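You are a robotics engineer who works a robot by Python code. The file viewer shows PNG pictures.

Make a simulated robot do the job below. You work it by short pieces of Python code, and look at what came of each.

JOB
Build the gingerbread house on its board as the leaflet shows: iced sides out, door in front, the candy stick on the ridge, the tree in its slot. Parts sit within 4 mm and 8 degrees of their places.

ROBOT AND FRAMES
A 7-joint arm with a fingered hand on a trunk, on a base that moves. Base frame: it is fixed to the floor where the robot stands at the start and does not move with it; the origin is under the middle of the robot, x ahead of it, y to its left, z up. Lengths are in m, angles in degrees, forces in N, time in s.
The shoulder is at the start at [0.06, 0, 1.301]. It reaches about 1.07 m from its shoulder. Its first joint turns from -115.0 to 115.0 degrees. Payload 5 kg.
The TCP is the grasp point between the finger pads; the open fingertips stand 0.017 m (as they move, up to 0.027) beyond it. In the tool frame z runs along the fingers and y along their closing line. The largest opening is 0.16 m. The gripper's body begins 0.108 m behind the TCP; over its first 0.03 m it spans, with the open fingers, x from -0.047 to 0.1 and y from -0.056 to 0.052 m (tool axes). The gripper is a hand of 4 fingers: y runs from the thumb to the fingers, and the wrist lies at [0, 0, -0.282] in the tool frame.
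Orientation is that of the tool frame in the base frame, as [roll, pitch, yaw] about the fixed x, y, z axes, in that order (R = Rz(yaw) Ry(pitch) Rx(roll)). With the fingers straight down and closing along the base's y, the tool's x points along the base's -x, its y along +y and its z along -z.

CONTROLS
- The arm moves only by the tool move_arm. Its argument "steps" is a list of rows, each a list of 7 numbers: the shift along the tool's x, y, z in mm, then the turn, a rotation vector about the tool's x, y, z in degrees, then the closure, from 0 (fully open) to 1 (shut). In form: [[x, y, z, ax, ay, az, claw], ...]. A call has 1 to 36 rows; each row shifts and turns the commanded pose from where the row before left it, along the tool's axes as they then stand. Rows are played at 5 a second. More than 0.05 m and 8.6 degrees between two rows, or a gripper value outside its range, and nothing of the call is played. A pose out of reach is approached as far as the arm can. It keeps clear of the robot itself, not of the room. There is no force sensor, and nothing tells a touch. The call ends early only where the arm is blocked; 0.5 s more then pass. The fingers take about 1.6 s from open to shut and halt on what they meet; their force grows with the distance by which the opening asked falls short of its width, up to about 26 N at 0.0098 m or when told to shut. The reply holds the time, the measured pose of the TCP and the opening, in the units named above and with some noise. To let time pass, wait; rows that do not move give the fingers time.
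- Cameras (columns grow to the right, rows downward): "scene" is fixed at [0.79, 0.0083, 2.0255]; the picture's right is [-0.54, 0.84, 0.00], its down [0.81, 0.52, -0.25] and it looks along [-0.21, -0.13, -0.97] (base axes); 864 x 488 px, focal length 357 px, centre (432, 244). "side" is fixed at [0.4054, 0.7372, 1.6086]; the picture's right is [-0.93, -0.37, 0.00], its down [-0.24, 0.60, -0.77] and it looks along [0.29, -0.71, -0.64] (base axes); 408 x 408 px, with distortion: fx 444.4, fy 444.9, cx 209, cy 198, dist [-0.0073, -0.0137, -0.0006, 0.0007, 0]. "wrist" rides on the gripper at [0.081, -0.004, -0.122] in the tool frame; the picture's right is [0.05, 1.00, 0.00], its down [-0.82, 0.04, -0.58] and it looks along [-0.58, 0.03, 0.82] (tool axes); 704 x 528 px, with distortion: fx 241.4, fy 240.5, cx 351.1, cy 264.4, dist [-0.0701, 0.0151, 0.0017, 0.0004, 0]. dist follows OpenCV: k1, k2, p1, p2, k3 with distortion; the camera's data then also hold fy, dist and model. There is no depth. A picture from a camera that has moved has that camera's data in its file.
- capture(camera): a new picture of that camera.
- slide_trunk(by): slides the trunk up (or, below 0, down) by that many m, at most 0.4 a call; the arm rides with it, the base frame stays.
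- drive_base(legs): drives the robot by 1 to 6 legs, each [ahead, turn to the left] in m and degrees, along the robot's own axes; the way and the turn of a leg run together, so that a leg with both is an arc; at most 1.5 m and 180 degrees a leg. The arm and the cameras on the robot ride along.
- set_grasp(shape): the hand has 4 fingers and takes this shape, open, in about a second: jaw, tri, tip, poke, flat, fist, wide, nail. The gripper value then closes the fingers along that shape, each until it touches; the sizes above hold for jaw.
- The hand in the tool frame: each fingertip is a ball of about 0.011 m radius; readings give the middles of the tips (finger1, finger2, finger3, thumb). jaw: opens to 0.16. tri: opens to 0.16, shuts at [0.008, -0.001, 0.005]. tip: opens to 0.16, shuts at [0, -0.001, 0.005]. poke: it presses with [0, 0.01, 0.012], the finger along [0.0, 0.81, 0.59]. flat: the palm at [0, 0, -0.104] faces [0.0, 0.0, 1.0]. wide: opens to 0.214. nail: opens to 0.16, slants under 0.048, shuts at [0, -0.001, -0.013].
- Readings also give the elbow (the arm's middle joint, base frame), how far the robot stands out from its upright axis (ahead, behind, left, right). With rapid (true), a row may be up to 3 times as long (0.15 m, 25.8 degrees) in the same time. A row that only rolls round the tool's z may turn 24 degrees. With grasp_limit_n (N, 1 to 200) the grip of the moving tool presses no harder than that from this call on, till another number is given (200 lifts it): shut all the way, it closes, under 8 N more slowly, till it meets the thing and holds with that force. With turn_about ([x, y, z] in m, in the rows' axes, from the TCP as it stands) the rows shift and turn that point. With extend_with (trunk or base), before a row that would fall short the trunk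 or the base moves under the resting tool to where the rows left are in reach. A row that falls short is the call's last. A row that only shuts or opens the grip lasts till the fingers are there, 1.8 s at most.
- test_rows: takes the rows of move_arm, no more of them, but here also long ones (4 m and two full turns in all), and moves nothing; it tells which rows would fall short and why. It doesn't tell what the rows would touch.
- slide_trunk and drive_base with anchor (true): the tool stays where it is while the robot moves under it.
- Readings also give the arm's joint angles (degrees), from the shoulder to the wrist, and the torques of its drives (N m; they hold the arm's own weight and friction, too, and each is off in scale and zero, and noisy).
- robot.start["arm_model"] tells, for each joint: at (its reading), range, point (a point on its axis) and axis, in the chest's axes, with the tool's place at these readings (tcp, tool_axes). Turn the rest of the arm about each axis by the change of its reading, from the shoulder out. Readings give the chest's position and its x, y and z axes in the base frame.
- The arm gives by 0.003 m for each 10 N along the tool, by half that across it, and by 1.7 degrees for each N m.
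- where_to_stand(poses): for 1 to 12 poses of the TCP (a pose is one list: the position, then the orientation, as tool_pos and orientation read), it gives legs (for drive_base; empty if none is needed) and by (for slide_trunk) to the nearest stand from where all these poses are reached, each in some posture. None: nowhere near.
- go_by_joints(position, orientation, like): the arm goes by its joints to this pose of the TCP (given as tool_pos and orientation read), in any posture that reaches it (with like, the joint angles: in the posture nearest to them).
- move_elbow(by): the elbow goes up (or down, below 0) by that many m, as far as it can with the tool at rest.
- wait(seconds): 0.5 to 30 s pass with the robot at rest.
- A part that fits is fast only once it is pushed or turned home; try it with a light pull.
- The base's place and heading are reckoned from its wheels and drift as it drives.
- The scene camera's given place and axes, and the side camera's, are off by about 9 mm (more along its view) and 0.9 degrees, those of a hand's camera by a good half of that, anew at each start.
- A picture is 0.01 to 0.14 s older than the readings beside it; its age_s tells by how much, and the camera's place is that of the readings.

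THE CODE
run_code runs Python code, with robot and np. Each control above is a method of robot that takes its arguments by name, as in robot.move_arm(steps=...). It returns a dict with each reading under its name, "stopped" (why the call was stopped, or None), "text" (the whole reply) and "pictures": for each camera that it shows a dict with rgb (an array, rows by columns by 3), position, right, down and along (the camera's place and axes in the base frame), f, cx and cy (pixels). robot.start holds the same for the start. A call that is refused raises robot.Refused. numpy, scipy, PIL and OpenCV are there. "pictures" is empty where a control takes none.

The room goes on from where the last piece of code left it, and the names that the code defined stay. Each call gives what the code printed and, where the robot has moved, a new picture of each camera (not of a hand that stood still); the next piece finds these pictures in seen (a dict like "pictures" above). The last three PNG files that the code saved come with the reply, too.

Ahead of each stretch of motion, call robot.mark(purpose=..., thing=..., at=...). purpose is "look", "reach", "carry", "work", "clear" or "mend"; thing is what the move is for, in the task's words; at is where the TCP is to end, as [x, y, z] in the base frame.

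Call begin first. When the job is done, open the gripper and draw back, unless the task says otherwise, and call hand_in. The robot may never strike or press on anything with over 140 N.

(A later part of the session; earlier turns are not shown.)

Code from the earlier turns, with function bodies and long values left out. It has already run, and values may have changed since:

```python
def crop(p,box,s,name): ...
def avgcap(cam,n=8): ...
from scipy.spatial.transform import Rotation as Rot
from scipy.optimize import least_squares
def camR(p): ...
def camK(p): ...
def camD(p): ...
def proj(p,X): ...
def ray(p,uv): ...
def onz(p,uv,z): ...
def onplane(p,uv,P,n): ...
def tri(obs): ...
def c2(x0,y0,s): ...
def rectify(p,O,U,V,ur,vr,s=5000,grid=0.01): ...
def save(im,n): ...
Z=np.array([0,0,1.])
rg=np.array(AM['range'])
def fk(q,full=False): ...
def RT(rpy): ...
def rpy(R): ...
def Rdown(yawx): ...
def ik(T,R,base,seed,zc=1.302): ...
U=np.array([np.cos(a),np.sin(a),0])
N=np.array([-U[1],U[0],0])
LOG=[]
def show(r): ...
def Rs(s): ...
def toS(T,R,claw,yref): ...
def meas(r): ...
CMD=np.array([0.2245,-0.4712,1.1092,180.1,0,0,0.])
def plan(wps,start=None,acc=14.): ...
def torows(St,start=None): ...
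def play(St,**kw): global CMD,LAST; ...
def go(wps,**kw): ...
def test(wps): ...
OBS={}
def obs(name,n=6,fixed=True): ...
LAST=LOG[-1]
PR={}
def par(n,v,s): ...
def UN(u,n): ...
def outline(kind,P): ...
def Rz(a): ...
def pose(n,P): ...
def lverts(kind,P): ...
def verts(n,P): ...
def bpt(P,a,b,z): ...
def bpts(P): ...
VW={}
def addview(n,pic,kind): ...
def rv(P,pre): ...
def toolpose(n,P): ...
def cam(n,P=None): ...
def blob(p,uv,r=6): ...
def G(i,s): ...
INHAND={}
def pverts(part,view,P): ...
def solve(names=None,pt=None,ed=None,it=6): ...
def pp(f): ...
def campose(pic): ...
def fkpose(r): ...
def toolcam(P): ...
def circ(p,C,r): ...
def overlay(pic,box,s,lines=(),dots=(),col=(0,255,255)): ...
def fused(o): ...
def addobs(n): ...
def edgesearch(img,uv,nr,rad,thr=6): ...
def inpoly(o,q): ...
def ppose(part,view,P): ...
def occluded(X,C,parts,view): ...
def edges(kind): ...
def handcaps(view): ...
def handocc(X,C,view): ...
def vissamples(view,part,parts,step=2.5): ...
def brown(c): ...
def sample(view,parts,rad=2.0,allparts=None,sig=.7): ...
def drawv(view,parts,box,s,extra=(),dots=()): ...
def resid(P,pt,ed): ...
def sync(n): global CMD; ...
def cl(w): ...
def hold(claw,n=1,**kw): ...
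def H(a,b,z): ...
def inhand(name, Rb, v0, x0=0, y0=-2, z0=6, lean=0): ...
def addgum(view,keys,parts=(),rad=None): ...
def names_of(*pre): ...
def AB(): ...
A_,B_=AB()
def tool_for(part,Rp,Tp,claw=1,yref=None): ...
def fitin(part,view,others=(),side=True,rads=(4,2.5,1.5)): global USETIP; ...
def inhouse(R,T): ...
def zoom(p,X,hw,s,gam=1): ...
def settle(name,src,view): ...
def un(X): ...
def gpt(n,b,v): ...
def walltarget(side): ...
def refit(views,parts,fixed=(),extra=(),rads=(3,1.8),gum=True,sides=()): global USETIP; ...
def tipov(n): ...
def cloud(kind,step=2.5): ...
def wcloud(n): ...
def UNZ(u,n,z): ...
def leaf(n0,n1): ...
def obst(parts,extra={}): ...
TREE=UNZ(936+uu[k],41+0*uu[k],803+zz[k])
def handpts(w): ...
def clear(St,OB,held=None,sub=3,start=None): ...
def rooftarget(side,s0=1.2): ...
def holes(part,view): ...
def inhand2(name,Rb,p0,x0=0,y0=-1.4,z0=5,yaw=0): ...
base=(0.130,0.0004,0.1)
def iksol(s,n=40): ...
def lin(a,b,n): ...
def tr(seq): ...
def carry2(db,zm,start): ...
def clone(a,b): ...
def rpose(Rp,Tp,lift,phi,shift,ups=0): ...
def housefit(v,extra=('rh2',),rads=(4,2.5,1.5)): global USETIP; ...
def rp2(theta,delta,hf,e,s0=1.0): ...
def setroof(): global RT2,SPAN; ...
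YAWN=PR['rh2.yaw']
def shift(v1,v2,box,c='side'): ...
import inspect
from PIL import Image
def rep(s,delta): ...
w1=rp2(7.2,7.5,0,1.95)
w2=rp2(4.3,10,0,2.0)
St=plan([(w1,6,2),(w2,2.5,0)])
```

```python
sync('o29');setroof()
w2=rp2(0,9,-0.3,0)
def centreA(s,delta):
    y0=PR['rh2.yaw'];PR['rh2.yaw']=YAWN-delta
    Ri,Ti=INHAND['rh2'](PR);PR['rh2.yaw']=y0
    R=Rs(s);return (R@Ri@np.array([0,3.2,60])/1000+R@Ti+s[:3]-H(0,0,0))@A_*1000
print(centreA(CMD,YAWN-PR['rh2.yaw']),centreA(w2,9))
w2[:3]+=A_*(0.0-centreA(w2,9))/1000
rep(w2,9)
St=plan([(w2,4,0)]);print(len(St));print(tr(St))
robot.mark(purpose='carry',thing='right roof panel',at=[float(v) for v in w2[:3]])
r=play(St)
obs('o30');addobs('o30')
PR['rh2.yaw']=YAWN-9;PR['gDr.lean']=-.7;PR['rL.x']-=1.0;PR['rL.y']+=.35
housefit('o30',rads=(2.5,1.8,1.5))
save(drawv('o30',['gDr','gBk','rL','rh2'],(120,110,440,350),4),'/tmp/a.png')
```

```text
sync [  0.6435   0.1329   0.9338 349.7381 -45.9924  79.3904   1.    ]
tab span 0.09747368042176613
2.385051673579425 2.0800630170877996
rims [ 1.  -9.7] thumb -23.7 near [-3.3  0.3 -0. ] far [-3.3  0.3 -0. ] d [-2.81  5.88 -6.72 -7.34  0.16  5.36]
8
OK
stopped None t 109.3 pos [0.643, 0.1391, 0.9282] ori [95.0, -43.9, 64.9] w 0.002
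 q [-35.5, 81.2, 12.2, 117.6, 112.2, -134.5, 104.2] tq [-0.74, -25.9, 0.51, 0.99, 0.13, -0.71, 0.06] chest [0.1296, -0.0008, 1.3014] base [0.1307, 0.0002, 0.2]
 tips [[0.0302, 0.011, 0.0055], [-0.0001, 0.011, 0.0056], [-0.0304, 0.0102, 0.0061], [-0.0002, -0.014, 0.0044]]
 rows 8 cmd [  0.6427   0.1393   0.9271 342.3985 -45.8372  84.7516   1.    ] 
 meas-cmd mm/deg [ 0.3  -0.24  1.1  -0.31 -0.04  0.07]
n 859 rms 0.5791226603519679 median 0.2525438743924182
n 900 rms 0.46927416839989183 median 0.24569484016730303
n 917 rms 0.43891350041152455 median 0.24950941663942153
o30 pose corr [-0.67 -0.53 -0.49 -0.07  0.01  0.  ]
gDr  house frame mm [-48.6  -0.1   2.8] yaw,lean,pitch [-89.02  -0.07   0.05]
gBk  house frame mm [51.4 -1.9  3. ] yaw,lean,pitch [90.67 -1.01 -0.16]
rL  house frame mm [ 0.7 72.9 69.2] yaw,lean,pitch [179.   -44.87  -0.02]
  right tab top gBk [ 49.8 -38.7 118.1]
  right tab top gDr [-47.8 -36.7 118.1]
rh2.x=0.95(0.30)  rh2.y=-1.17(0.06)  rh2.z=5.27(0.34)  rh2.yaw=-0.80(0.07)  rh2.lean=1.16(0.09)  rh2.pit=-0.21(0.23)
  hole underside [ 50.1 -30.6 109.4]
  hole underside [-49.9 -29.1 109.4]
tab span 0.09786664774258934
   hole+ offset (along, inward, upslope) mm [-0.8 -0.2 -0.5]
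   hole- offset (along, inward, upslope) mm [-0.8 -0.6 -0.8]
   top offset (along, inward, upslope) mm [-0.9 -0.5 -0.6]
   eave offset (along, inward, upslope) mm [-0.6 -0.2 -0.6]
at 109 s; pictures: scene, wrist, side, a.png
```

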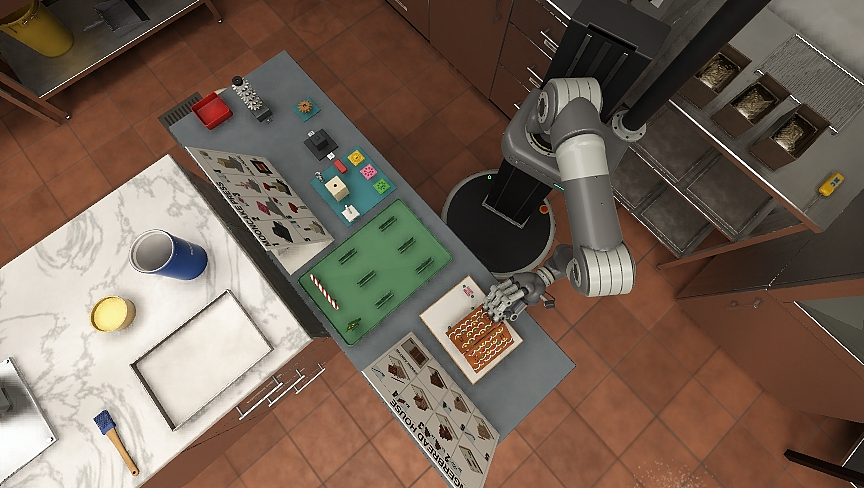

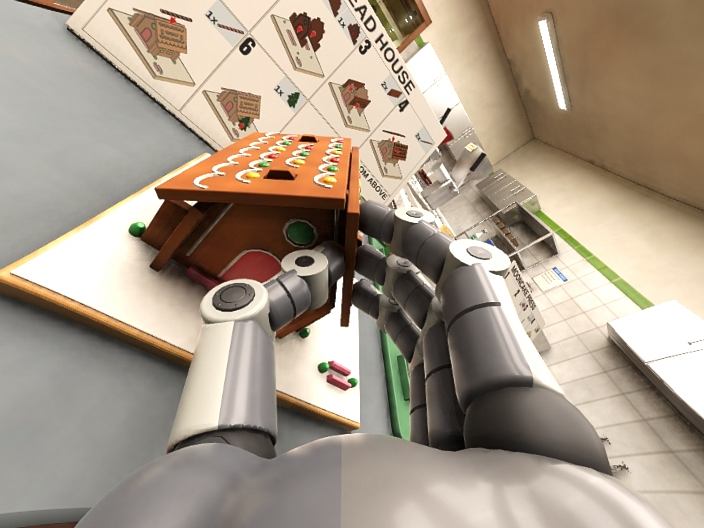

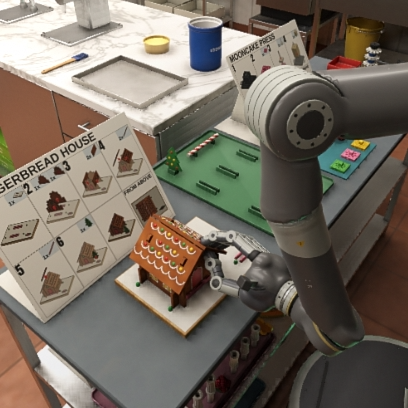

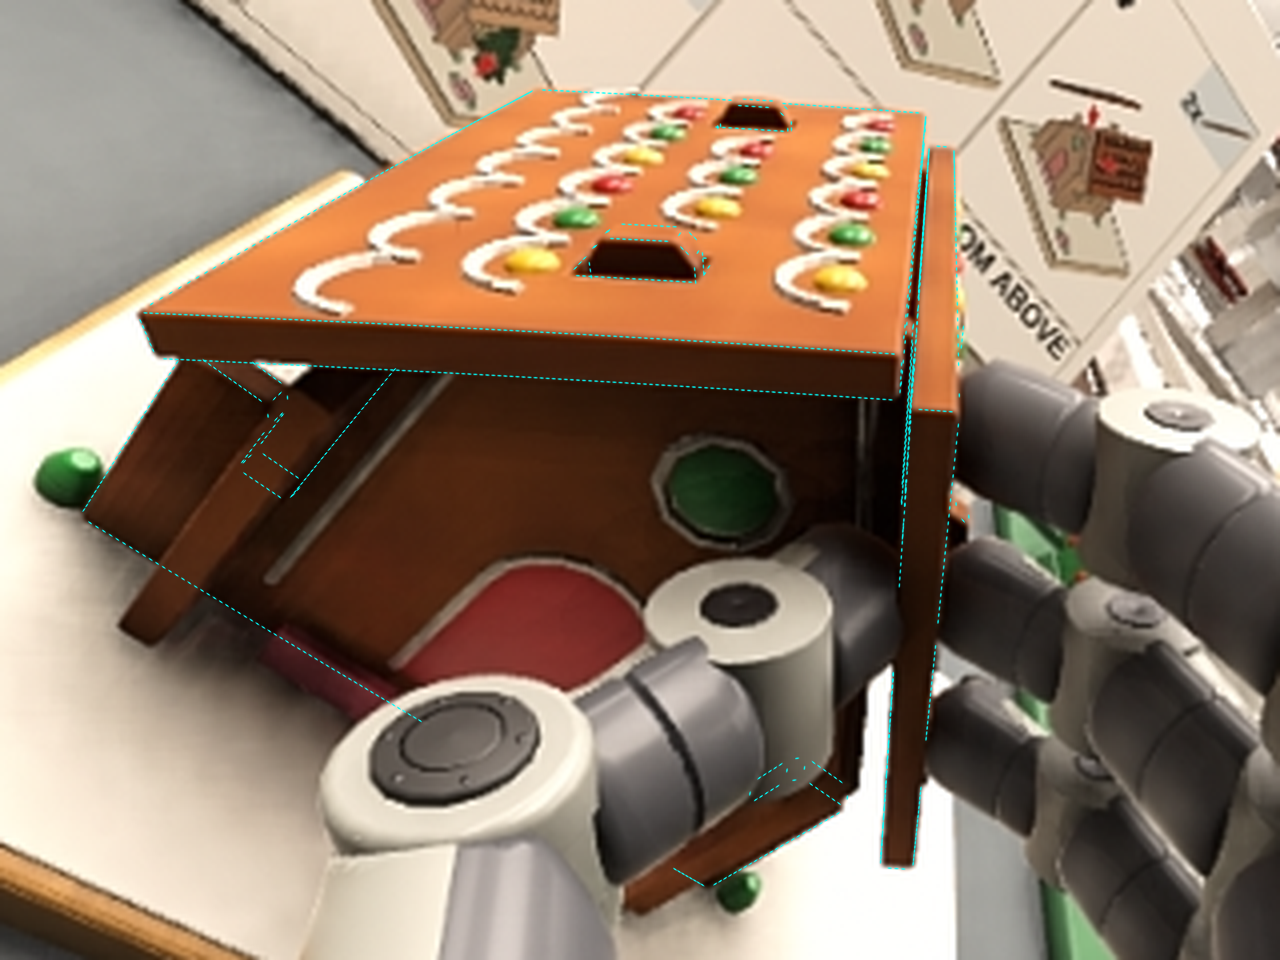

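```python
print([ (k,VW[k]['kind']) for k in VW if VW[k]['kind']=='w'])
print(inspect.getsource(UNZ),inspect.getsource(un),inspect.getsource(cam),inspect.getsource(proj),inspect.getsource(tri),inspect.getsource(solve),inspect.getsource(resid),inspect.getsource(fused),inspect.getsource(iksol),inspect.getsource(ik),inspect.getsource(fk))
C=UNZ(np.array([941.]),np.array([-107.]),np.array([822.]))[0]
ims=[]
for v in['o8','o14','o17','o20','o21','o22']:
    if v not in VW: addobs(v)
    p=cam(v);uv=proj(p,C)[0];print(v,uv,np.linalg.norm(C-p['position']),un(p['position']))
    ims.append(rectify(p,np.array([0,0,.822]),-N,U,(0.01,.21),(.915,.965),s=6000,grid=.01))
save(np.vstack(ims),'/tmp/a.png')
```

```text
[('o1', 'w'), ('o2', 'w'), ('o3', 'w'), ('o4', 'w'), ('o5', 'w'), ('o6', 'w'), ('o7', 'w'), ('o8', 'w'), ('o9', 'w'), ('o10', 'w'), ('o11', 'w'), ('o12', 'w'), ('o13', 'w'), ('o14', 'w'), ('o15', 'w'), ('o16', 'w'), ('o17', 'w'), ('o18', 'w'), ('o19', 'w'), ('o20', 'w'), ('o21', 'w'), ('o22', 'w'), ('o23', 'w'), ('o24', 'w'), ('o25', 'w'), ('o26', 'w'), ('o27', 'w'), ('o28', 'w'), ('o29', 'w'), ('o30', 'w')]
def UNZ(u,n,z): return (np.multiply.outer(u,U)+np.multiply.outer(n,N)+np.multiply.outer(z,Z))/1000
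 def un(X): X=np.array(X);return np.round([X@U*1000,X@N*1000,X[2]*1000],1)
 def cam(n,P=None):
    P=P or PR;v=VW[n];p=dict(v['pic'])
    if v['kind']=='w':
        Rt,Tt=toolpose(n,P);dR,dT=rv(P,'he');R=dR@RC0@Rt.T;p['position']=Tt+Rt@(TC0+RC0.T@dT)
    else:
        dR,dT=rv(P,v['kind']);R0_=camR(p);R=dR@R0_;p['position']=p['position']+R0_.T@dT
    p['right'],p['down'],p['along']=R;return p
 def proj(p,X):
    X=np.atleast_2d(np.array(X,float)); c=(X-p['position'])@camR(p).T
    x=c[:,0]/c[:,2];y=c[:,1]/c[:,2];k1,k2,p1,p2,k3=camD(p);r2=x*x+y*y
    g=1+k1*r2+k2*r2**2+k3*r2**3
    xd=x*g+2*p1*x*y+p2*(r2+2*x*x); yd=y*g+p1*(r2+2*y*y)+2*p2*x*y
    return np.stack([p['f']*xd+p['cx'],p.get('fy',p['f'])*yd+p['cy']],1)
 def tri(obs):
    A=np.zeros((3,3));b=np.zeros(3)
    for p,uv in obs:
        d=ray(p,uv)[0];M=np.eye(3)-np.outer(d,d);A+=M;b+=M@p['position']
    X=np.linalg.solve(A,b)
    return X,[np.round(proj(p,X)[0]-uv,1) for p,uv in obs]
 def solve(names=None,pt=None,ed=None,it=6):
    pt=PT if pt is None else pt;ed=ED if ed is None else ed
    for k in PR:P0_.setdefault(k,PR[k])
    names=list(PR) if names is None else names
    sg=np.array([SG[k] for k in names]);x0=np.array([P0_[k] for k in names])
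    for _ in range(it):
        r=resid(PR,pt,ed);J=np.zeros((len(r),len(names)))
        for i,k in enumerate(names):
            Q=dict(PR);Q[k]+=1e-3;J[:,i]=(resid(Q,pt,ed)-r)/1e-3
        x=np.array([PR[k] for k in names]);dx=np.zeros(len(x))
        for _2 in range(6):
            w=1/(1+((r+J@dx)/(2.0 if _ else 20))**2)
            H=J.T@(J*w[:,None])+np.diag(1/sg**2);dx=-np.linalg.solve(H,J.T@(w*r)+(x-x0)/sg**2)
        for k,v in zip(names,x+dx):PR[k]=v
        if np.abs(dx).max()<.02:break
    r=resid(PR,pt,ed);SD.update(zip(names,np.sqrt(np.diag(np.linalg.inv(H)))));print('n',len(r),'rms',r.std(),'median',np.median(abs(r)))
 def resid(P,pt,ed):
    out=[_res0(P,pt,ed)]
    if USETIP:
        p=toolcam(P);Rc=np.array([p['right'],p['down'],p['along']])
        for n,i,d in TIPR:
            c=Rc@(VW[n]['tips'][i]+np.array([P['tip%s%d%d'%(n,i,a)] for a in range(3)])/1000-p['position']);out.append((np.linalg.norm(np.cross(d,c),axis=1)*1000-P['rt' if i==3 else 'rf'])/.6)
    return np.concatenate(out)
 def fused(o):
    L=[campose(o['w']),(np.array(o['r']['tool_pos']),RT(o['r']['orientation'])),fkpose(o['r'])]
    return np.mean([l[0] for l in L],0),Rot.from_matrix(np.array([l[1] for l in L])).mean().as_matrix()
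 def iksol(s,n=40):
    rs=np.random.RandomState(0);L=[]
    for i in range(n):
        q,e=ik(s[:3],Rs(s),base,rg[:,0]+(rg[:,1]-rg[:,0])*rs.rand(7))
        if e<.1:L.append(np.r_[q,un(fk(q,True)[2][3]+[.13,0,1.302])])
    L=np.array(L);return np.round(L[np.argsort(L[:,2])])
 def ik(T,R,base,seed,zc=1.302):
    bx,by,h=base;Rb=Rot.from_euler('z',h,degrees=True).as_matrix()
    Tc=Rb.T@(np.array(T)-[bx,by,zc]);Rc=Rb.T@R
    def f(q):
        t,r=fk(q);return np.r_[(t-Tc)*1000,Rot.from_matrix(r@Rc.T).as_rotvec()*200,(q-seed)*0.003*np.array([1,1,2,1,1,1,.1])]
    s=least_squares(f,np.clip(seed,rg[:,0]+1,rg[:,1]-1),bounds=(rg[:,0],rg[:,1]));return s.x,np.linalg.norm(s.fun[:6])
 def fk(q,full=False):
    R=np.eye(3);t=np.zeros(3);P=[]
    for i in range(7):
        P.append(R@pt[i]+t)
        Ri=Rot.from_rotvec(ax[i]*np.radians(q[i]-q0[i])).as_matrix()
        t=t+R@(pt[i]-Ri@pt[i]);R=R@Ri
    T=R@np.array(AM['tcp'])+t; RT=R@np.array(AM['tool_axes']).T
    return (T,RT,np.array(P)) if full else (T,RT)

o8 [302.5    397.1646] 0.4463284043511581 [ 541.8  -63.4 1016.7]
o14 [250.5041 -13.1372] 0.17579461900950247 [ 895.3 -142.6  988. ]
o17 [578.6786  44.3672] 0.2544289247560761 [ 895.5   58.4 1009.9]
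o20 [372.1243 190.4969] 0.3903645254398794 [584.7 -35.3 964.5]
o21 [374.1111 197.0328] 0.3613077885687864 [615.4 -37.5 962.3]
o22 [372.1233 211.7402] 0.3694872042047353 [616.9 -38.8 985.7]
at 109 s; pictures: a.png
```

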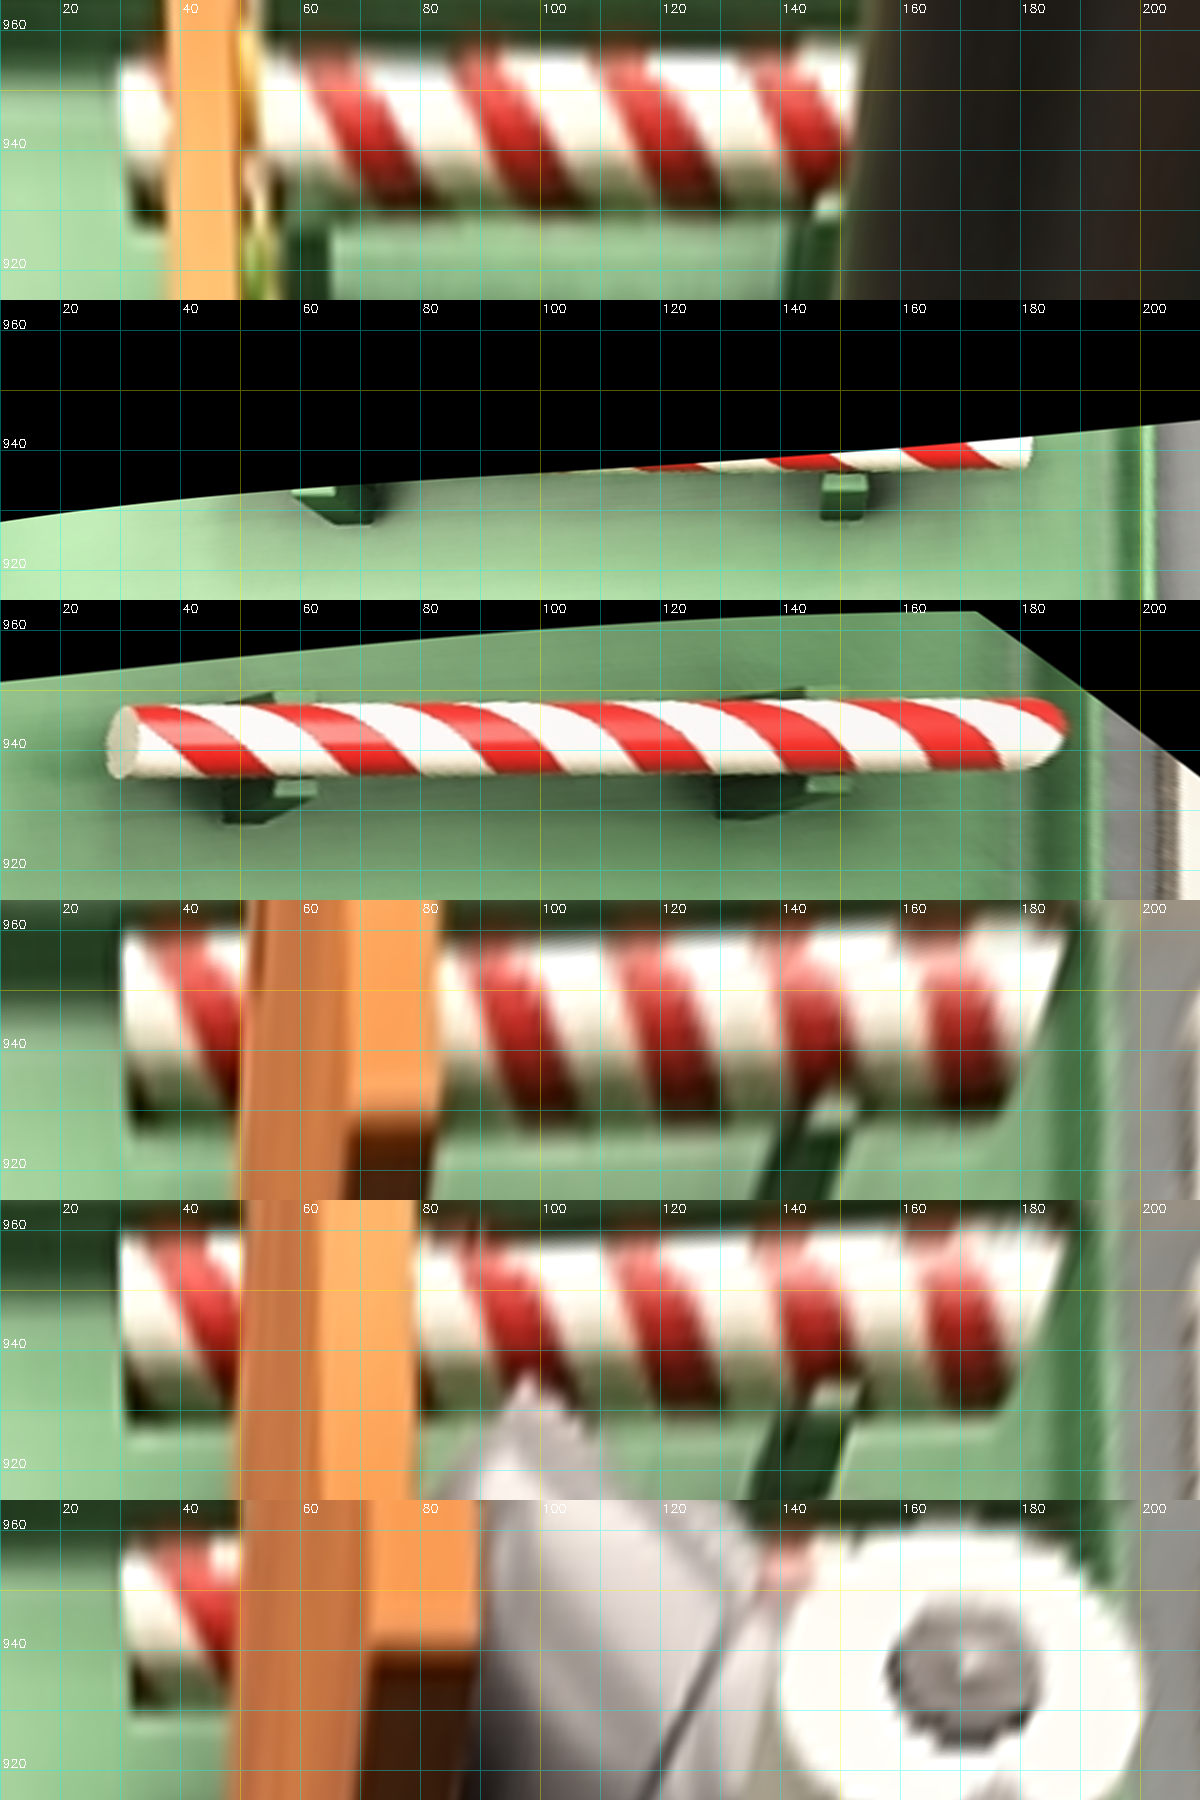

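```python
settle('rR','rh2','o30') if 'rR.x' not in PR else None
for k in ('x','y','dz','yaw','lean','pit'): print(k,PR['rR.'+k],end=' ')
print();inhouse(*pose('rR',PR))
HS=['gBk','gDr','wR','wL','rL','rR']
print('TCP in house',np.round(Rz(PR['byaw']).T@(CMD[:3]-H(0,0,0))*1000,1),un(CMD[:3]))
# island corner
ps,pc=cam('o30side'),cam('o30scene')
X,e=tri([(ps,(152,132)),(pc,(339,338))]);print('island?',un(X),e)
for z in(.86,.9,.95): print(z,un(onz(pc,(339,338),z)[0] if np.ndim(onz(pc,(339,338),z))>1 else onz(pc,(339,338),z)),un(onz(pc,(168,155),z)[0] if np.ndim(onz(pc,(168,155),z))>1 else onz(pc,(168,155),z)))
for r in LOG: print(r['time_s'],r['tool_pos'],np.round(toS(r['tool_pos'],RT(r['orientation']),0,390)[3:6]),r['joint angles'],r['chest position'][2])
print(rg)
crop(pc,(260,230,420,400),7,'/tmp/a.png')
```

```text
x 697.8289437999863 y 74.49044923005232 dz 69.13582834308033 yaw -19.11231971940898 lean -44.870059893064116 pit 0.06639588451028168 
  house frame mm [ -0.6 -74.4  69.1] yaw,lean,pitch [ -0.82 -44.87   0.07]
TCP in house [-73.3 -30.2 112.8] [578.9 312.1 927.1]
island? [975.8  69.3 939.8] [array([ 2.1, -0.1]), array([-0.2,  2. ])]
0.86 [987.4  53.  860. ] [1064.5 -853.3  860. ]
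0.9 [979.5  59.1 900. ] [1054.  -816.3  900. ]
0.95 [969.7  66.7 950. ] [1040.9 -770.   950. ]
1.1 [0.2254, -0.4717, 1.1091] [540.   0.   0.] [51.9, 25.7, -40.3, 116.1, 8.5, 53.7, 150.3] 1.3013
3.8 [0.4674, -0.2648, 1.0331] [530.  -0.   0.] [-13.1, 40.7, -64.9, 132.8, 44.2, 51.6, 172.3] 1.3001
7.1 [0.5532, -0.1953, 1.0145] [257.  -0.   0.] [-13.3, 35.4, -46.9, 128.0, 35.6, 41.1, 114.1] 1.3005
10.4 [0.6169, -0.1386, 0.9984] [344.  -0.  -0.] [-1.7, 33.4, -22.4, 121.4, 15.8, 34.4, 58.2] 1.3005
13.9 [0.6138, -0.1325, 0.8893] [344.   0.   0.] [6.5, 46.9, -12.1, 119.4, 27.8, 19.4, 54.7] 1.3005
17.7 [0.7711, 0.1277, 0.9224] [431.  -0.   0.] [-13.7, 53.2, -2.0, 91.2, -7.6, 41.1, 18.5] 1.3005
19.1 [0.7709, 0.1264, 0.902] [431.  -3.   1.] [-14.9, 54.7, -2.7, 92.8, -6.6, 35.0, 21.1] 1.3012
20.6 [0.7705, 0.1263, 0.9022] [431.  -3.   1.] [-14.8, 54.5, -2.7, 93.0, -6.6, 35.0, 21.0] 1.3023
26.9 [0.5892, -0.2249, 0.8905] [525.  -3.   0.] [44.9, 48.4, 15.7, 116.0, -33.2, 22.9, -88.4] 1.3023
30.8 [0.6759, 0.1568, 0.919] [432.  -3.  -0.] [-26.7, 46.3, -9.4, 110.1, 6.3, 26.0, 20.5] 1.3024
32.1 [0.6753, 0.1573, 0.9047] [430.  -5.  -1.] [-28.8, 47.9, -10.5, 110.9, 7.8, 21.8, 23.7] 1.3025
33.6 [0.6761, 0.1602, 0.9036] [431.  -5.  -1.] [-29.0, 47.9, -10.6, 110.9, 7.7, 21.9, 23.7] 1.3024
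39.7 [0.5563, -0.3278, 0.8637] [344.  -4.   0.] [22.0, 54.3, -20.2, 111.2, 34.8, 21.9, 28.3] 1.3023
43.4 [0.7003, 0.0907, 0.9342] [341.  -5.   0.] [-40.1, 52.9, -34.7, 105.0, 27.6, 43.5, 80.7] 1.3024
45.9 [0.7035, 0.0913, 0.8773] [341.  -6.   1.] [-37.7, 59.6, -31.4, 101.7, 32.2, 39.1, 81.4] 1.3024
47.6 [0.7046, 0.0895, 0.877] [341.  -6.   0.] [-37.5, 59.7, -31.3, 101.5, 32.1, 39.3, 81.3] 1.3024
53.1 [0.7315, -0.3767, 0.8636] [344.  -5.  -0.] [14.8, 70.8, -29.6, 74.0, 21.7, 49.7, 40.8] 1.3023
60.0 [0.7396, 0.201, 0.9331] [522.  -6.  -0.] [-8.7, 50.2, 12.2, 97.3, -18.6, 34.9, -55.7] 1.3019
62.4 [0.7387, 0.1965, 0.8768] [521.  -6.  -0.] [-8.5, 56.8, 11.4, 95.8, -17.7, 28.6, -53.8] 1.3019
64.3 [0.7385, 0.1963, 0.8768] [521.  -6.  -0.] [-8.4, 56.7, 11.4, 95.8, -17.7, 28.6, -53.8] 1.3019
72.4 [0.7878, -0.1847, 0.8839] [345.  -5.  -0.] [-6.5, 66.5, -32.5, 82.0, 24.1, 49.7, 55.3] 1.3026
79.0 [0.7303, 0.1805, 0.9605] [521. -51.   0.] [24.1, 56.0, 23.3, 112.3, -91.4, -37.5, 31.6] 1.3018
80.5 [0.724, 0.1613, 0.9422] [522. -53.  -1.] [27.0, 58.9, 23.0, 112.4, -89.5, -39.1, 26.3] 1.3018
82.4 [0.724, 0.1613, 0.9422] [522. -53.  -1.] [27.0, 58.8, 23.0, 112.4, -89.5, -39.1, 26.3] 1.3018
88.5 [0.6621, -0.2434, 0.8676] [339.  -0.  86.] [91.3, 107.7, 31.2, 115.2, -31.9, -89.1, 63.9] 1.3027
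90.9 [0.6903, -0.2552, 0.865] [339.  -0.  86.] [88.7, 108.0, 34.1, 111.8, -30.5, -86.4, 63.7] 1.3027
91.9 [0.6917, -0.2553, 0.8886] [338.   0.  86.] [89.1, 105.5, 35.1, 115.3, -28.5, -86.8, 62.9] 1.302
98.9 [0.6288, 0.1218, 0.9452] [329. -45.  95.] [-42.0, 83.0, 8.4, 114.3, 125.3, -136.1, 109.8] 1.3023
100.1 [0.6413, 0.1285, 0.9391] [330. -46.  95.] [-40.6, 83.5, 8.7, 112.5, 122.9, -136.1, 107.5] 1.3023
101.3 [0.6434, 0.1358, 0.9312] [330. -46.  94.] [-40.6, 84.5, 9.4, 109.9, 122.6, -135.7, 105.4] 1.3026
103.6 [0.6359, 0.1128, 0.9553] [345. -46.  83.] [-33.8, 76.4, 11.0, 126.5, 110.3, -135.2, 107.7] 1.2976
104.7 [0.6395, 0.1152, 0.9532] [347. -46.  81.] [-32.5, 76.2, 11.4, 127.0, 107.7, -134.7, 106.7] 1.2976
106.1 [0.6426, 0.1278, 0.9365] [347. -47.  82.] [-32.7, 79.0, 12.5, 122.7, 108.1, -135.4, 104.7] 1.3015
107.5 [0.6442, 0.1339, 0.9335] [350. -46.  79.] [-31.1, 78.5, 13.4, 123.3, 105.0, -134.4, 102.9] 1.3013
109.3 [0.643, 0.1391, 0.9282] [342. -46.  85.] [-35.5, 81.2, 12.2, 117.6, 112.2, -134.5, 104.2] 1.3014
[[-112.  112.]
 [ -18.  155.]
 [-147.  147.]
 [   2.  147.]
 [-164.  164.]
 [-164.  164.]
 [-172.  172.]]
at 109 s; pictures: a.png
```

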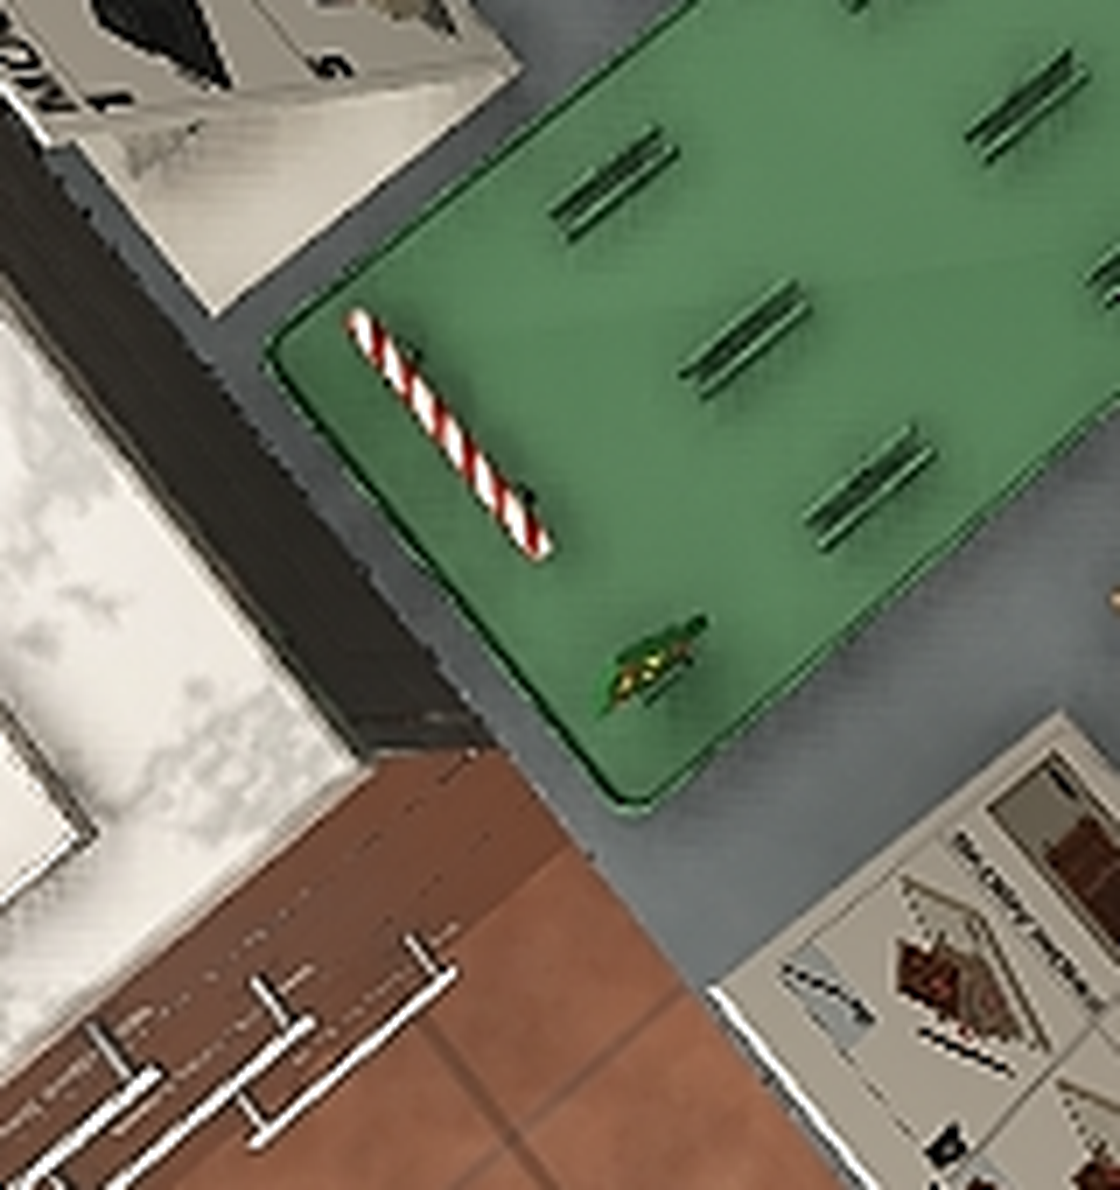

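```python
X,e=tri([(ps,(152,132)),(pc,(312.1,338.9))]);print('island',un(X),e)
print(base)
np.set_printoptions(suppress=True,linewidth=160)
def fkw(q,full=False):
    T,R,P=fk(q,True);bx,by,h=base;Rb=Rz(h);o=np.array([bx,by,1.302])
    return (Rb@T+o,Rb@R,P@Rb.T+o) if full else (Rb@T+o,Rb@R)
qn=np.array(LAST['joint angles']);print(fkw(qn)[0],LAST['tool_pos'])
STK=UNZ(np.array(942.),np.array(-106.),np.array(822.4))
def stickpose(tilt,h,w,zt=6.5,yaw=433.9+.5):
    s=np.r_[0,0,0,yaw,tilt,0,cl(w)];R=Rs(s);s[:3]=STK-R@np.array([0,-.001,zt/1000+h/1000]);return s
for t in(-6,6):print(t,un(Rs(stickpose(t,0,26))[:,2]/1000))
for t in(0,4,6,8,10):
    for h in(0,70):
        s=stickpose(-t,h,26);q,e=ik(s[:3],Rs(s),base,np.array([20,70,0,40,0,60,-20.]));print(t,h,np.round(q),round(e,2))
```

```text
island [1049.6    5.1  880.2] [array([ 0.7, -0. ]), array([-0.1,  0.7])]
(0.13, 0.0004, 0.1)
[0.6437 0.1403 0.9289] [0.643, 0.1391, 0.9282]
-6 [ 0.1  0.  -1. ]
6 [-0.1 -0.  -1. ]
0 0 [ 27.  98.  -8.  12. -14.  80. -36.] 9.79
0 70 [ 27.  93.  -6.  12. -20.  89. -39.] 1.59
4 0 [ 28.  94.  -4.  21. -15.  73. -34.] 0.0
4 70 [ 27.  80.  -4.  38. -13.  68. -33.] 0.0
6 0 [ 27.  89.  -4.  31. -11.  63. -32.] 0.0
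6 70 [ 27.  77.  -4.  45. -10.  61. -32.] 0.0
8 0 [ 28.  86.  -3.  38.  -9.  57. -31.] 0.0
8 70 [ 27.  74.  -3.  50.  -8.  56. -31.] 0.0
10 0 [ 28.  83.  -3.  43.  -6.  51. -30.] 0.0
10 70 [ 28.  72.  -3.  55.  -6.  50. -31.] 0.0
at 109 s; pictures: none, as the robot has not moved
```

```python
uu,nn=np.meshgrid(np.arange(1050,1150,6.),np.arange(-500,8,6.));ISL=UNZ(uu.ravel(),nn.ravel(),uu.ravel()*0+885)
ss=np.arange(-76,76,2.);STKC=np.vstack([STK+np.outer(ss,N)/1000+(U*np.cos(a)+Z*np.sin(a))*.006 for a in np.arange(0,6.28,.5)])
OB=obst(HS,{'tree':TREE,'island':ISL,'stick':STKC})
def jpath(qa,qb,w,n=30):
    L=[];yref=CMD[3]
    for f in np.linspace(0,1,n+1):
        T,R,P=fkw(qa+(qb-qa)*f,True);s=toS(T,R,cl(w),yref);yref=s[3];L.append((s,R,P))
    return L
def jclear(L,w):
    res={}
    for i,(s,R,P) in enumerate(L):
        hp=handpts(w);X=hp[:,:3]@R.T+s[:3];rr=hp[:,3]
        fa=np.array([P[3]+(P[5]-P[3])*f for f in np.linspace(0,1,12)]);X=np.vstack([X,fa]);rr=np.r_[rr,np.full(12,.07)]
        D={k:(t.query(X)[0]-rr).min() for k,t in OB.items()};D['table']=(X[:,2]-rr).min()-.803
        for k,v in D.items():
            if v<res.get(k,(9,0))[0]:res[k]=(v,i)
    print('; '.join('%s %.0f@%d'%(k,v[0]*1000,v[1]) for k,v in res.items() if v[0]<.12))
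sr=CMD.copy();sr[:3]+=-A_*.045;sr[6]=cl(26)
qa,e=ik(sr[:3],Rs(sr),base,qn);print(np.round(qa),e)
sp=stickpose(-6,70,26);qb,e=ik(sp[:3],Rs(sp),base,np.array([27,77,-4,45,-10,61,-32.]))
L=jpath(qa,qb,26)
for s,R,P in L[::2]:print(un(s[:3]),'z',np.round([R[:,2]@U,R[:,2]@N,R[2,2]],2),'wrist',un(P[5]),'elbow',un(P[3]))
jclear(L,26)
```

```text
[ -42.   82.   13.  119.  120. -135.  109.] 3.701165635205192e-05
[533.9 314.  927.1] z [ 0.99 -0.09 -0.06] wrist [253.9 339.8 945.1] elbow [ 379.2  388.3 1316.6]
[574.7 300.5 897.2] z [ 0.97 -0.21 -0.14] wrist [302.  358.7 937.9] elbow [ 406.1  370.9 1318.8]
[616.4 293.5 864.5] z [ 0.93 -0.28 -0.25] wrist [354.7 371.4 934.1] elbow [ 431.4  351.3 1321.1]
[660.2 292.7 833.1] z [ 0.88 -0.3  -0.36] wrist [410.8 377.  933.6] elbow [ 455.   329.7 1323.4]
[706.3 296.2 806.4] z [ 0.84 -0.28 -0.46] wrist [469.1 374.9 936.7] elbow [ 476.7  306.2 1325.7]
[753.9 300.8 786.9] z [ 0.8  -0.23 -0.55] wrist [528.4 364.8 943.2] elbow [ 496.4  281.  1328. ]
[801.6 303.  775.4] z [ 0.76 -0.15 -0.63] wrist [587.3 346.6 953.2] elbow [ 514.   254.3 1330.3]
[847.  299.3 771.8] z [ 0.72 -0.07 -0.69] wrist [644.5 320.2 966.6] elbow [ 529.3  226.3 1332.6]
[888.2 287.  774.8] z [ 0.67  0.   -0.74] wrist [698.7 286.  983.3] elbow [ 542.1  197.  1335. ]
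[923.  263.8 782.7] z [ 0.62  0.07 -0.78] wrist [ 748.6  244.5 1003.2] elbow [ 552.6  166.9 1337.4]
[949.9 228.5 794.3] z [ 0.56  0.11 -0.82] wrist [ 793.   196.4 1026.2] elbow [ 560.4  135.9 1339.7]
[967.7 180.7 808.4] z [ 0.48  0.13 -0.86] wrist [ 831.1  142.7 1052. ] elbow [ 565.7  104.5 1342.1]
[975.6 121.2 825.2] z [ 0.4   0.13 -0.91] wrist [ 861.9   84.4 1080.4] elbow [ 568.4   72.7 1344.5]
[973.   51.5 845.1] z [ 0.31  0.1  -0.94] wrist [ 884.9   22.6 1111.2] elbow [ 568.4   40.9 1347. ]
[959.5 -25.5 869.2] z [ 0.21  0.06 -0.98] wrist [ 899.5  -41.4 1144.1] elbow [ 565.8    9.1 1349.4]
[ 935.  -106.1  898.6] z [ 0.1   0.   -0.99] wrist [ 905.6 -106.3 1178.8] elbow [ 560.5  -22.2 1351.8]
gBk -57@13; gDr -57@13; wR -30@14; wL -10@10; rL -69@12; rR -67@13; leaflet -53@21; moon 79@30; tree 1@26; island 34@26; stick 21@28; table -58@14
at 109 s; pictures: none, as the robot has not moved
```

```python
def S_(u,n,z,yaw,a,b,w): return np.r_[UNZ(np.array(float(u)),np.array(float(n)),np.array(float(z))),yaw,a,b,cl(w)]
ridge=H(0,0,3.6+134.8+7);print(un(ridge))
slot=bpt(PR,PR['tA'],PR['tB'],3.6);print(un(slot))
seq=[sr,S_(560,230,980,360,-35,65,26),S_(720,60,990,400,-20,30,26),stickpose(-6,70,26),stickpose(-6,0,26),stickpose(-6,150,12),
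     S_(654,338,1010,521.6,0,0,12),S_(654,338,962,521.6,0,0,12),S_(654,338,1020,521.6,0,0,30),S_(936,41,960,524,0,0,30),S_(936,41,875,524,0,0,30),S_(936,41,960,524,0,0,30),
     S_(580,245,960,611,0,0,12),S_(580,245,890,611,0,0,12)]
for k in (4,5,8,11,14):
    r=robot.test_rows(steps=torows(np.array(seq[:k])));print(k,r['text']);
print(r.keys())
```

```text
[653.3 339.4 959.7]
[573.3 209.5 817.9]
4 would fall short: row 3, 4 (row 3: joint 4 at its end (1 is at the shoulder); short by 0.222 m and 39.0 degrees; another posture of the arm reaches the last pose; with extend_with the robot looks for a place from which the rows are in reach)
fingertips at the last pose, as now bent (base frame): [[0.887, -0.336, 0.894], [0.879, -0.365, 0.894], [0.87, -0.393, 0.894], [0.855, -0.358, 0.894]]
5 would fall short: row 3, 4 (row 3: joint 4 at its end (1 is at the shoulder); short by 0.222 m and 39.0 degrees; another posture of the arm reaches the last pose; with extend_with the robot looks for a place from which the rows are in reach)
fingertips at the last pose, as now bent (base frame): [[0.894, -0.338, 0.825], [0.886, -0.367, 0.825], [0.877, -0.396, 0.825], [0.862, -0.36, 0.824]]
8 would fall short: row 3, 4 (row 3: joint 4 at its end (1 is at the shoulder); short by 0.222 m and 39.0 degrees; another posture of the arm reaches the last pose; with extend_with the robot looks for a place from which the rows are in reach)
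fingertips at the last pose, as now bent (base frame): [[0.698, 0.164, 0.956], [0.727, 0.154, 0.956], [0.755, 0.143, 0.956], [0.719, 0.13, 0.958]]
11 would fall short: row 3, 4 (row 3: joint 4 at its end (1 is at the shoulder); short by 0.222 m and 39.0 degrees; another posture of the arm reaches the last pose; with extend_with the robot looks for a place from which the rows are in reach)
fingertips at the last pose, as now bent (base frame): [[0.885, -0.202, 0.869], [0.913, -0.21, 0.869], [0.942, -0.22, 0.869], [0.906, -0.234, 0.871]]
14 would fall short: row 3, 4 (row 3: joint 4 at its end (1 is at the shoulder); short by 0.222 m and 39.0 degrees; another posture of the arm reaches the last pose; with extend_with the robot looks for a place from which the rows are in reach)
fingertips at the last pose, as now bent (base frame): [[0.606, 0.05, 0.885], [0.615, 0.078, 0.885], [0.626, 0.106, 0.885], [0.639, 0.07, 0.887]]
dict_keys(['stopped', 'text', 'would fall short', 'fingertips at the last pose, as now bent (base frame)', 'pictures'])
at 109 s; pictures: scene, wrist, side
```

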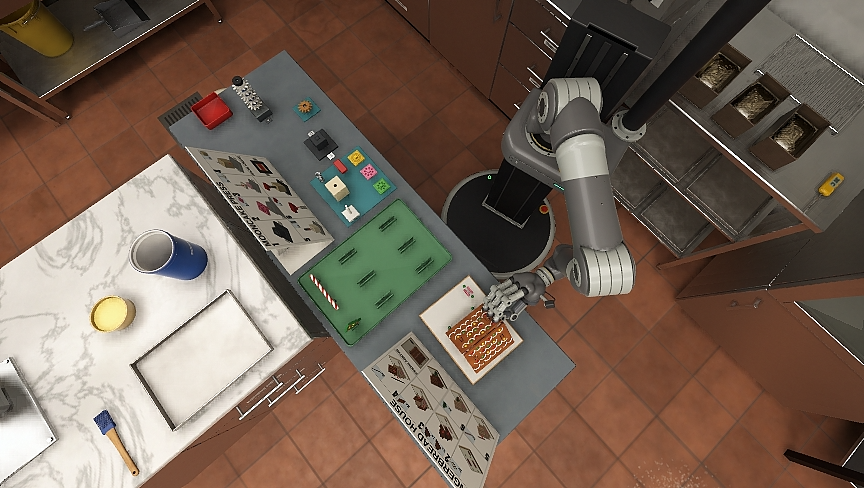

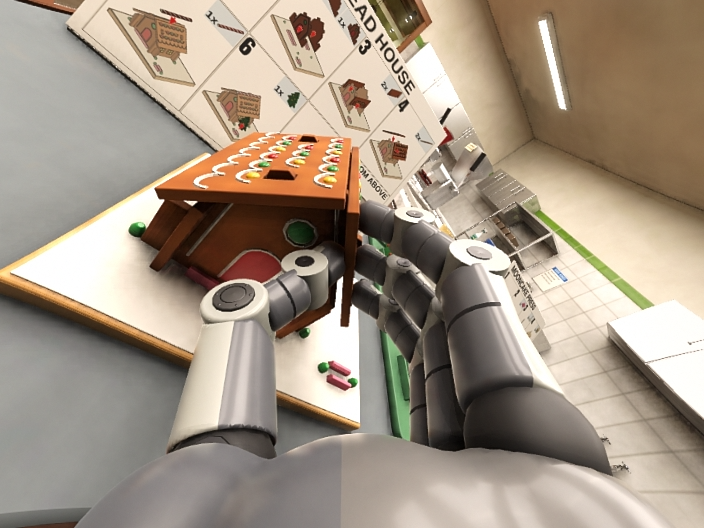

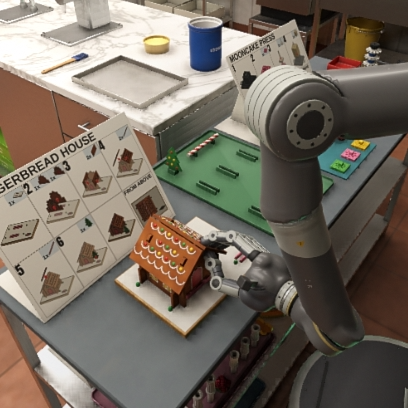

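```python
def ikfix(s,seed,j,val):
    bx,by,h=base;Rb=Rz(h);Tc=Rb.T@(s[:3]-[bx,by,1.302]);Rc=Rb.T@Rs(s)
    def f(q):
        t,r=fk(q);return np.r_[(t-Tc)*1000,Rot.from_matrix(r@Rc.T).as_rotvec()*200,(q[j]-val)*.05]
    x=least_squares(f,np.clip(seed,rg[:,0]+1,rg[:,1]-1),bounds=(rg[:,0],rg[:,1]));return x.x,np.linalg.norm(x.fun[:6])
for nm,s,sd_ in[('pre',stickpose(-6,70,26),[27,77,10,45,150,-61,140]),('grasp',stickpose(-6,0,26),[27,87,10,35,150,-61,140]),('ridge521',S_(654,338,962,521.6,0,0,12),[0,50,20,100,150,-40,110]),
   ('tree524',S_(936,41,880,524,0,0,30),[20,70,20,50,150,-60,60]),('slot611',S_(573,209,890,611,0,0,12),[0,50,20,120,150,-30,20])]:
    for v in(160,150,135):
        q,e=ikfix(s,np.array(sd_,float),4,v);print(nm,np.round(q),round(e,2),'elbow',un(fkw(q,True)[2][3]))
qb,e=ikfix(stickpose(-6,70,26),np.array([27,77,10,45,150,-61,140.]),4,150)
L=jpath(qa,qb,26)
for s,R,P in L[::2]:print(un(s[:3]),np.round(s[3:6]),'z',np.round([R[:,2]@U,R[:,2]@N,R[2,2]],2),'wrist',un(P[5]),'elbow',un(P[3]))
jclear(L,26)
```

```text
pre [ 48.  75.  30.  62. 164. -42. 172.] 62.07 elbow [ 515.9 -133.8 1372.6]
pre [ 48.  75.  30.  62. 164. -42. 172.] 62.07 elbow [ 515.9 -133.8 1372.6]
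pre [ 48.  75.  30.  62. 164. -42. 172.] 62.07 elbow [ 515.9 -133.8 1372.6]
grasp [ 46.  86.  31.  48. 164. -47. 172.] 55.05 elbow [ 530.9 -119.1 1298.6]
grasp [ 46.  86.  31.  48. 164. -47. 172.] 55.05 elbow [ 530.9 -119.1 1298.6]
grasp [ 46.  86.  31.  48. 164. -47. 172.] 55.05 elbow [ 530.9 -119.1 1298.6]
ridge521 [  5.  48.  25. 102. 160. -44. 158.] 0.0 elbow [ 483.8  132.  1534.7]
ridge521 [ 12.  51.  35. 102. 150. -48. 168.] 0.0 elbow [ 501.1  100.2 1519.7]
ridge521 [ 15.  53.  40. 102. 145. -51. 172.] 0.01 elbow [ 510.    83.4 1509.3]
tree524 [ 28.  86.  38.  36. 160. -78. 123.] 0.0 elbow [ 566.9   -3.7 1295.4]
tree524 [ 31.  89.  48.  36. 150. -81. 126.] 0.0 elbow [ 564.8  -14.6 1285.1]
tree524 [ 34.  93.  64.  36. 135. -87. 131.] 0.0 elbow [ 560.9  -27.6 1265. ]
slot611 [  1.  45.   7. 123. 160. -15.  50.] 0.0 elbow [ 472.8  136.3 1547. ]
slot611 [  5.  46.  11. 123. 150. -16.  60.] 0.0 elbow [ 478.1  121.5 1545.2]
slot611 [ 11.  47.  18. 123. 135. -20.  74.] 0.0 elbow [ 488.1   91.3 1539.3]
[533.9 314.  927.1] [342. -46.  85.] z [ 0.99 -0.09 -0.06] wrist [253.9 339.8 945.1] elbow [ 379.2  388.3 1316.6]
[558.1 267.2 918.9] [328. -35.  84.] z [ 0.94 -0.33 -0.09] wrist [293.  359.6 943.8] elbow [ 412.6  366.1 1320.2]
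[572.  222.6 907.2] [315. -25.  82.] z [ 0.83 -0.54 -0.13] wrist [337.4 374.1 944.9] elbow [ 443.6  340.5 1323.9]
[577.7 183.5 892.4] [301. -15.  78.] z [ 0.68 -0.71 -0.2 ] wrist [386.1 382.4 948.4] elbow [ 471.6  311.9 1327.6]
[578.4 152.  875.2] [287.  -5.  74.] z [ 0.5  -0.82 -0.28] wrist [438.3 383.4 954.3] elbow [ 496.5  280.5 1331.3]
[577.6 129.4 856.8] [271.   4.  68.] z [ 0.3  -0.88 -0.38] wrist [492.9 376.4 962.6] elbow [ 518.1  246.7 1335. ]
[579.2 115.2 838.2] [255.  12.  61.] z [ 0.11 -0.87 -0.48] wrist [548.4 360.6 973.3] elbow [ 535.9  210.9 1338.7]
[586.7 108.2 821.1] [236.  18.  52.] z [-0.06 -0.81 -0.59] wrist [603.5 335.8 986.3] elbow [ 549.9  173.5 1342.4]
[602.8 105.4 806.7] [217.  21.  42.] z [-0.19 -0.7  -0.69] wrist [ 656.6  301.8 1001.4] elbow [ 560.   134.8 1346.2]
[629.2 103.3 796.6] [196.  22.  32.] z [-0.27 -0.55 -0.79] wrist [ 706.2  258.7 1018.7] elbow [ 565.9   95.4 1349.9]
[666.5  97.5 792.3] [176.  20.  22.] z [-0.3  -0.39 -0.87] wrist [ 750.7  207.  1038. ] elbow [ 567.8   55.5 1353.7]
[713.5  83.8 795. ] [157.  15.  14.] z [-0.27 -0.22 -0.94] wrist [ 788.6  147.2 1059.1] elbow [ 565.4   15.8 1357.4]
[767.5  58.2 805.8] [138.   9.   7.] z [-0.18 -0.08 -0.98] wrist [ 818.5   80.4 1082. ] elbow [ 558.9  -23.4 1361.2]
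[824.8  17.3 825.2] [121.   1.   3.] z [-0.05  0.03 -1.  ] wrist [ 839.     7.8 1106.5] elbow [ 548.4  -61.7 1365. ]
[880.3 -40.6 853.8] [103.  -8.   2.] z [ 0.11  0.1  -0.99] wrist [ 849.3  -69.3 1132.5] elbow [ 534.   -98.6 1368.8]
[ 928.6 -116.2  891.5] [ 86. -18.   3.] z [ 0.29  0.12 -0.95] wrist [ 848.3 -149.1 1159.7] elbow [ 515.9 -133.8 1372.6]
gBk 3@16; gDr -35@14; wR -15@13; wL 28@12; rL -47@13; rR -45@13; leaflet 49@22; moon 59@30; tree 24@26; island 76@30; stick 21@28; table -47@19
at 109 s; pictures: none, as the robot has not moved
```

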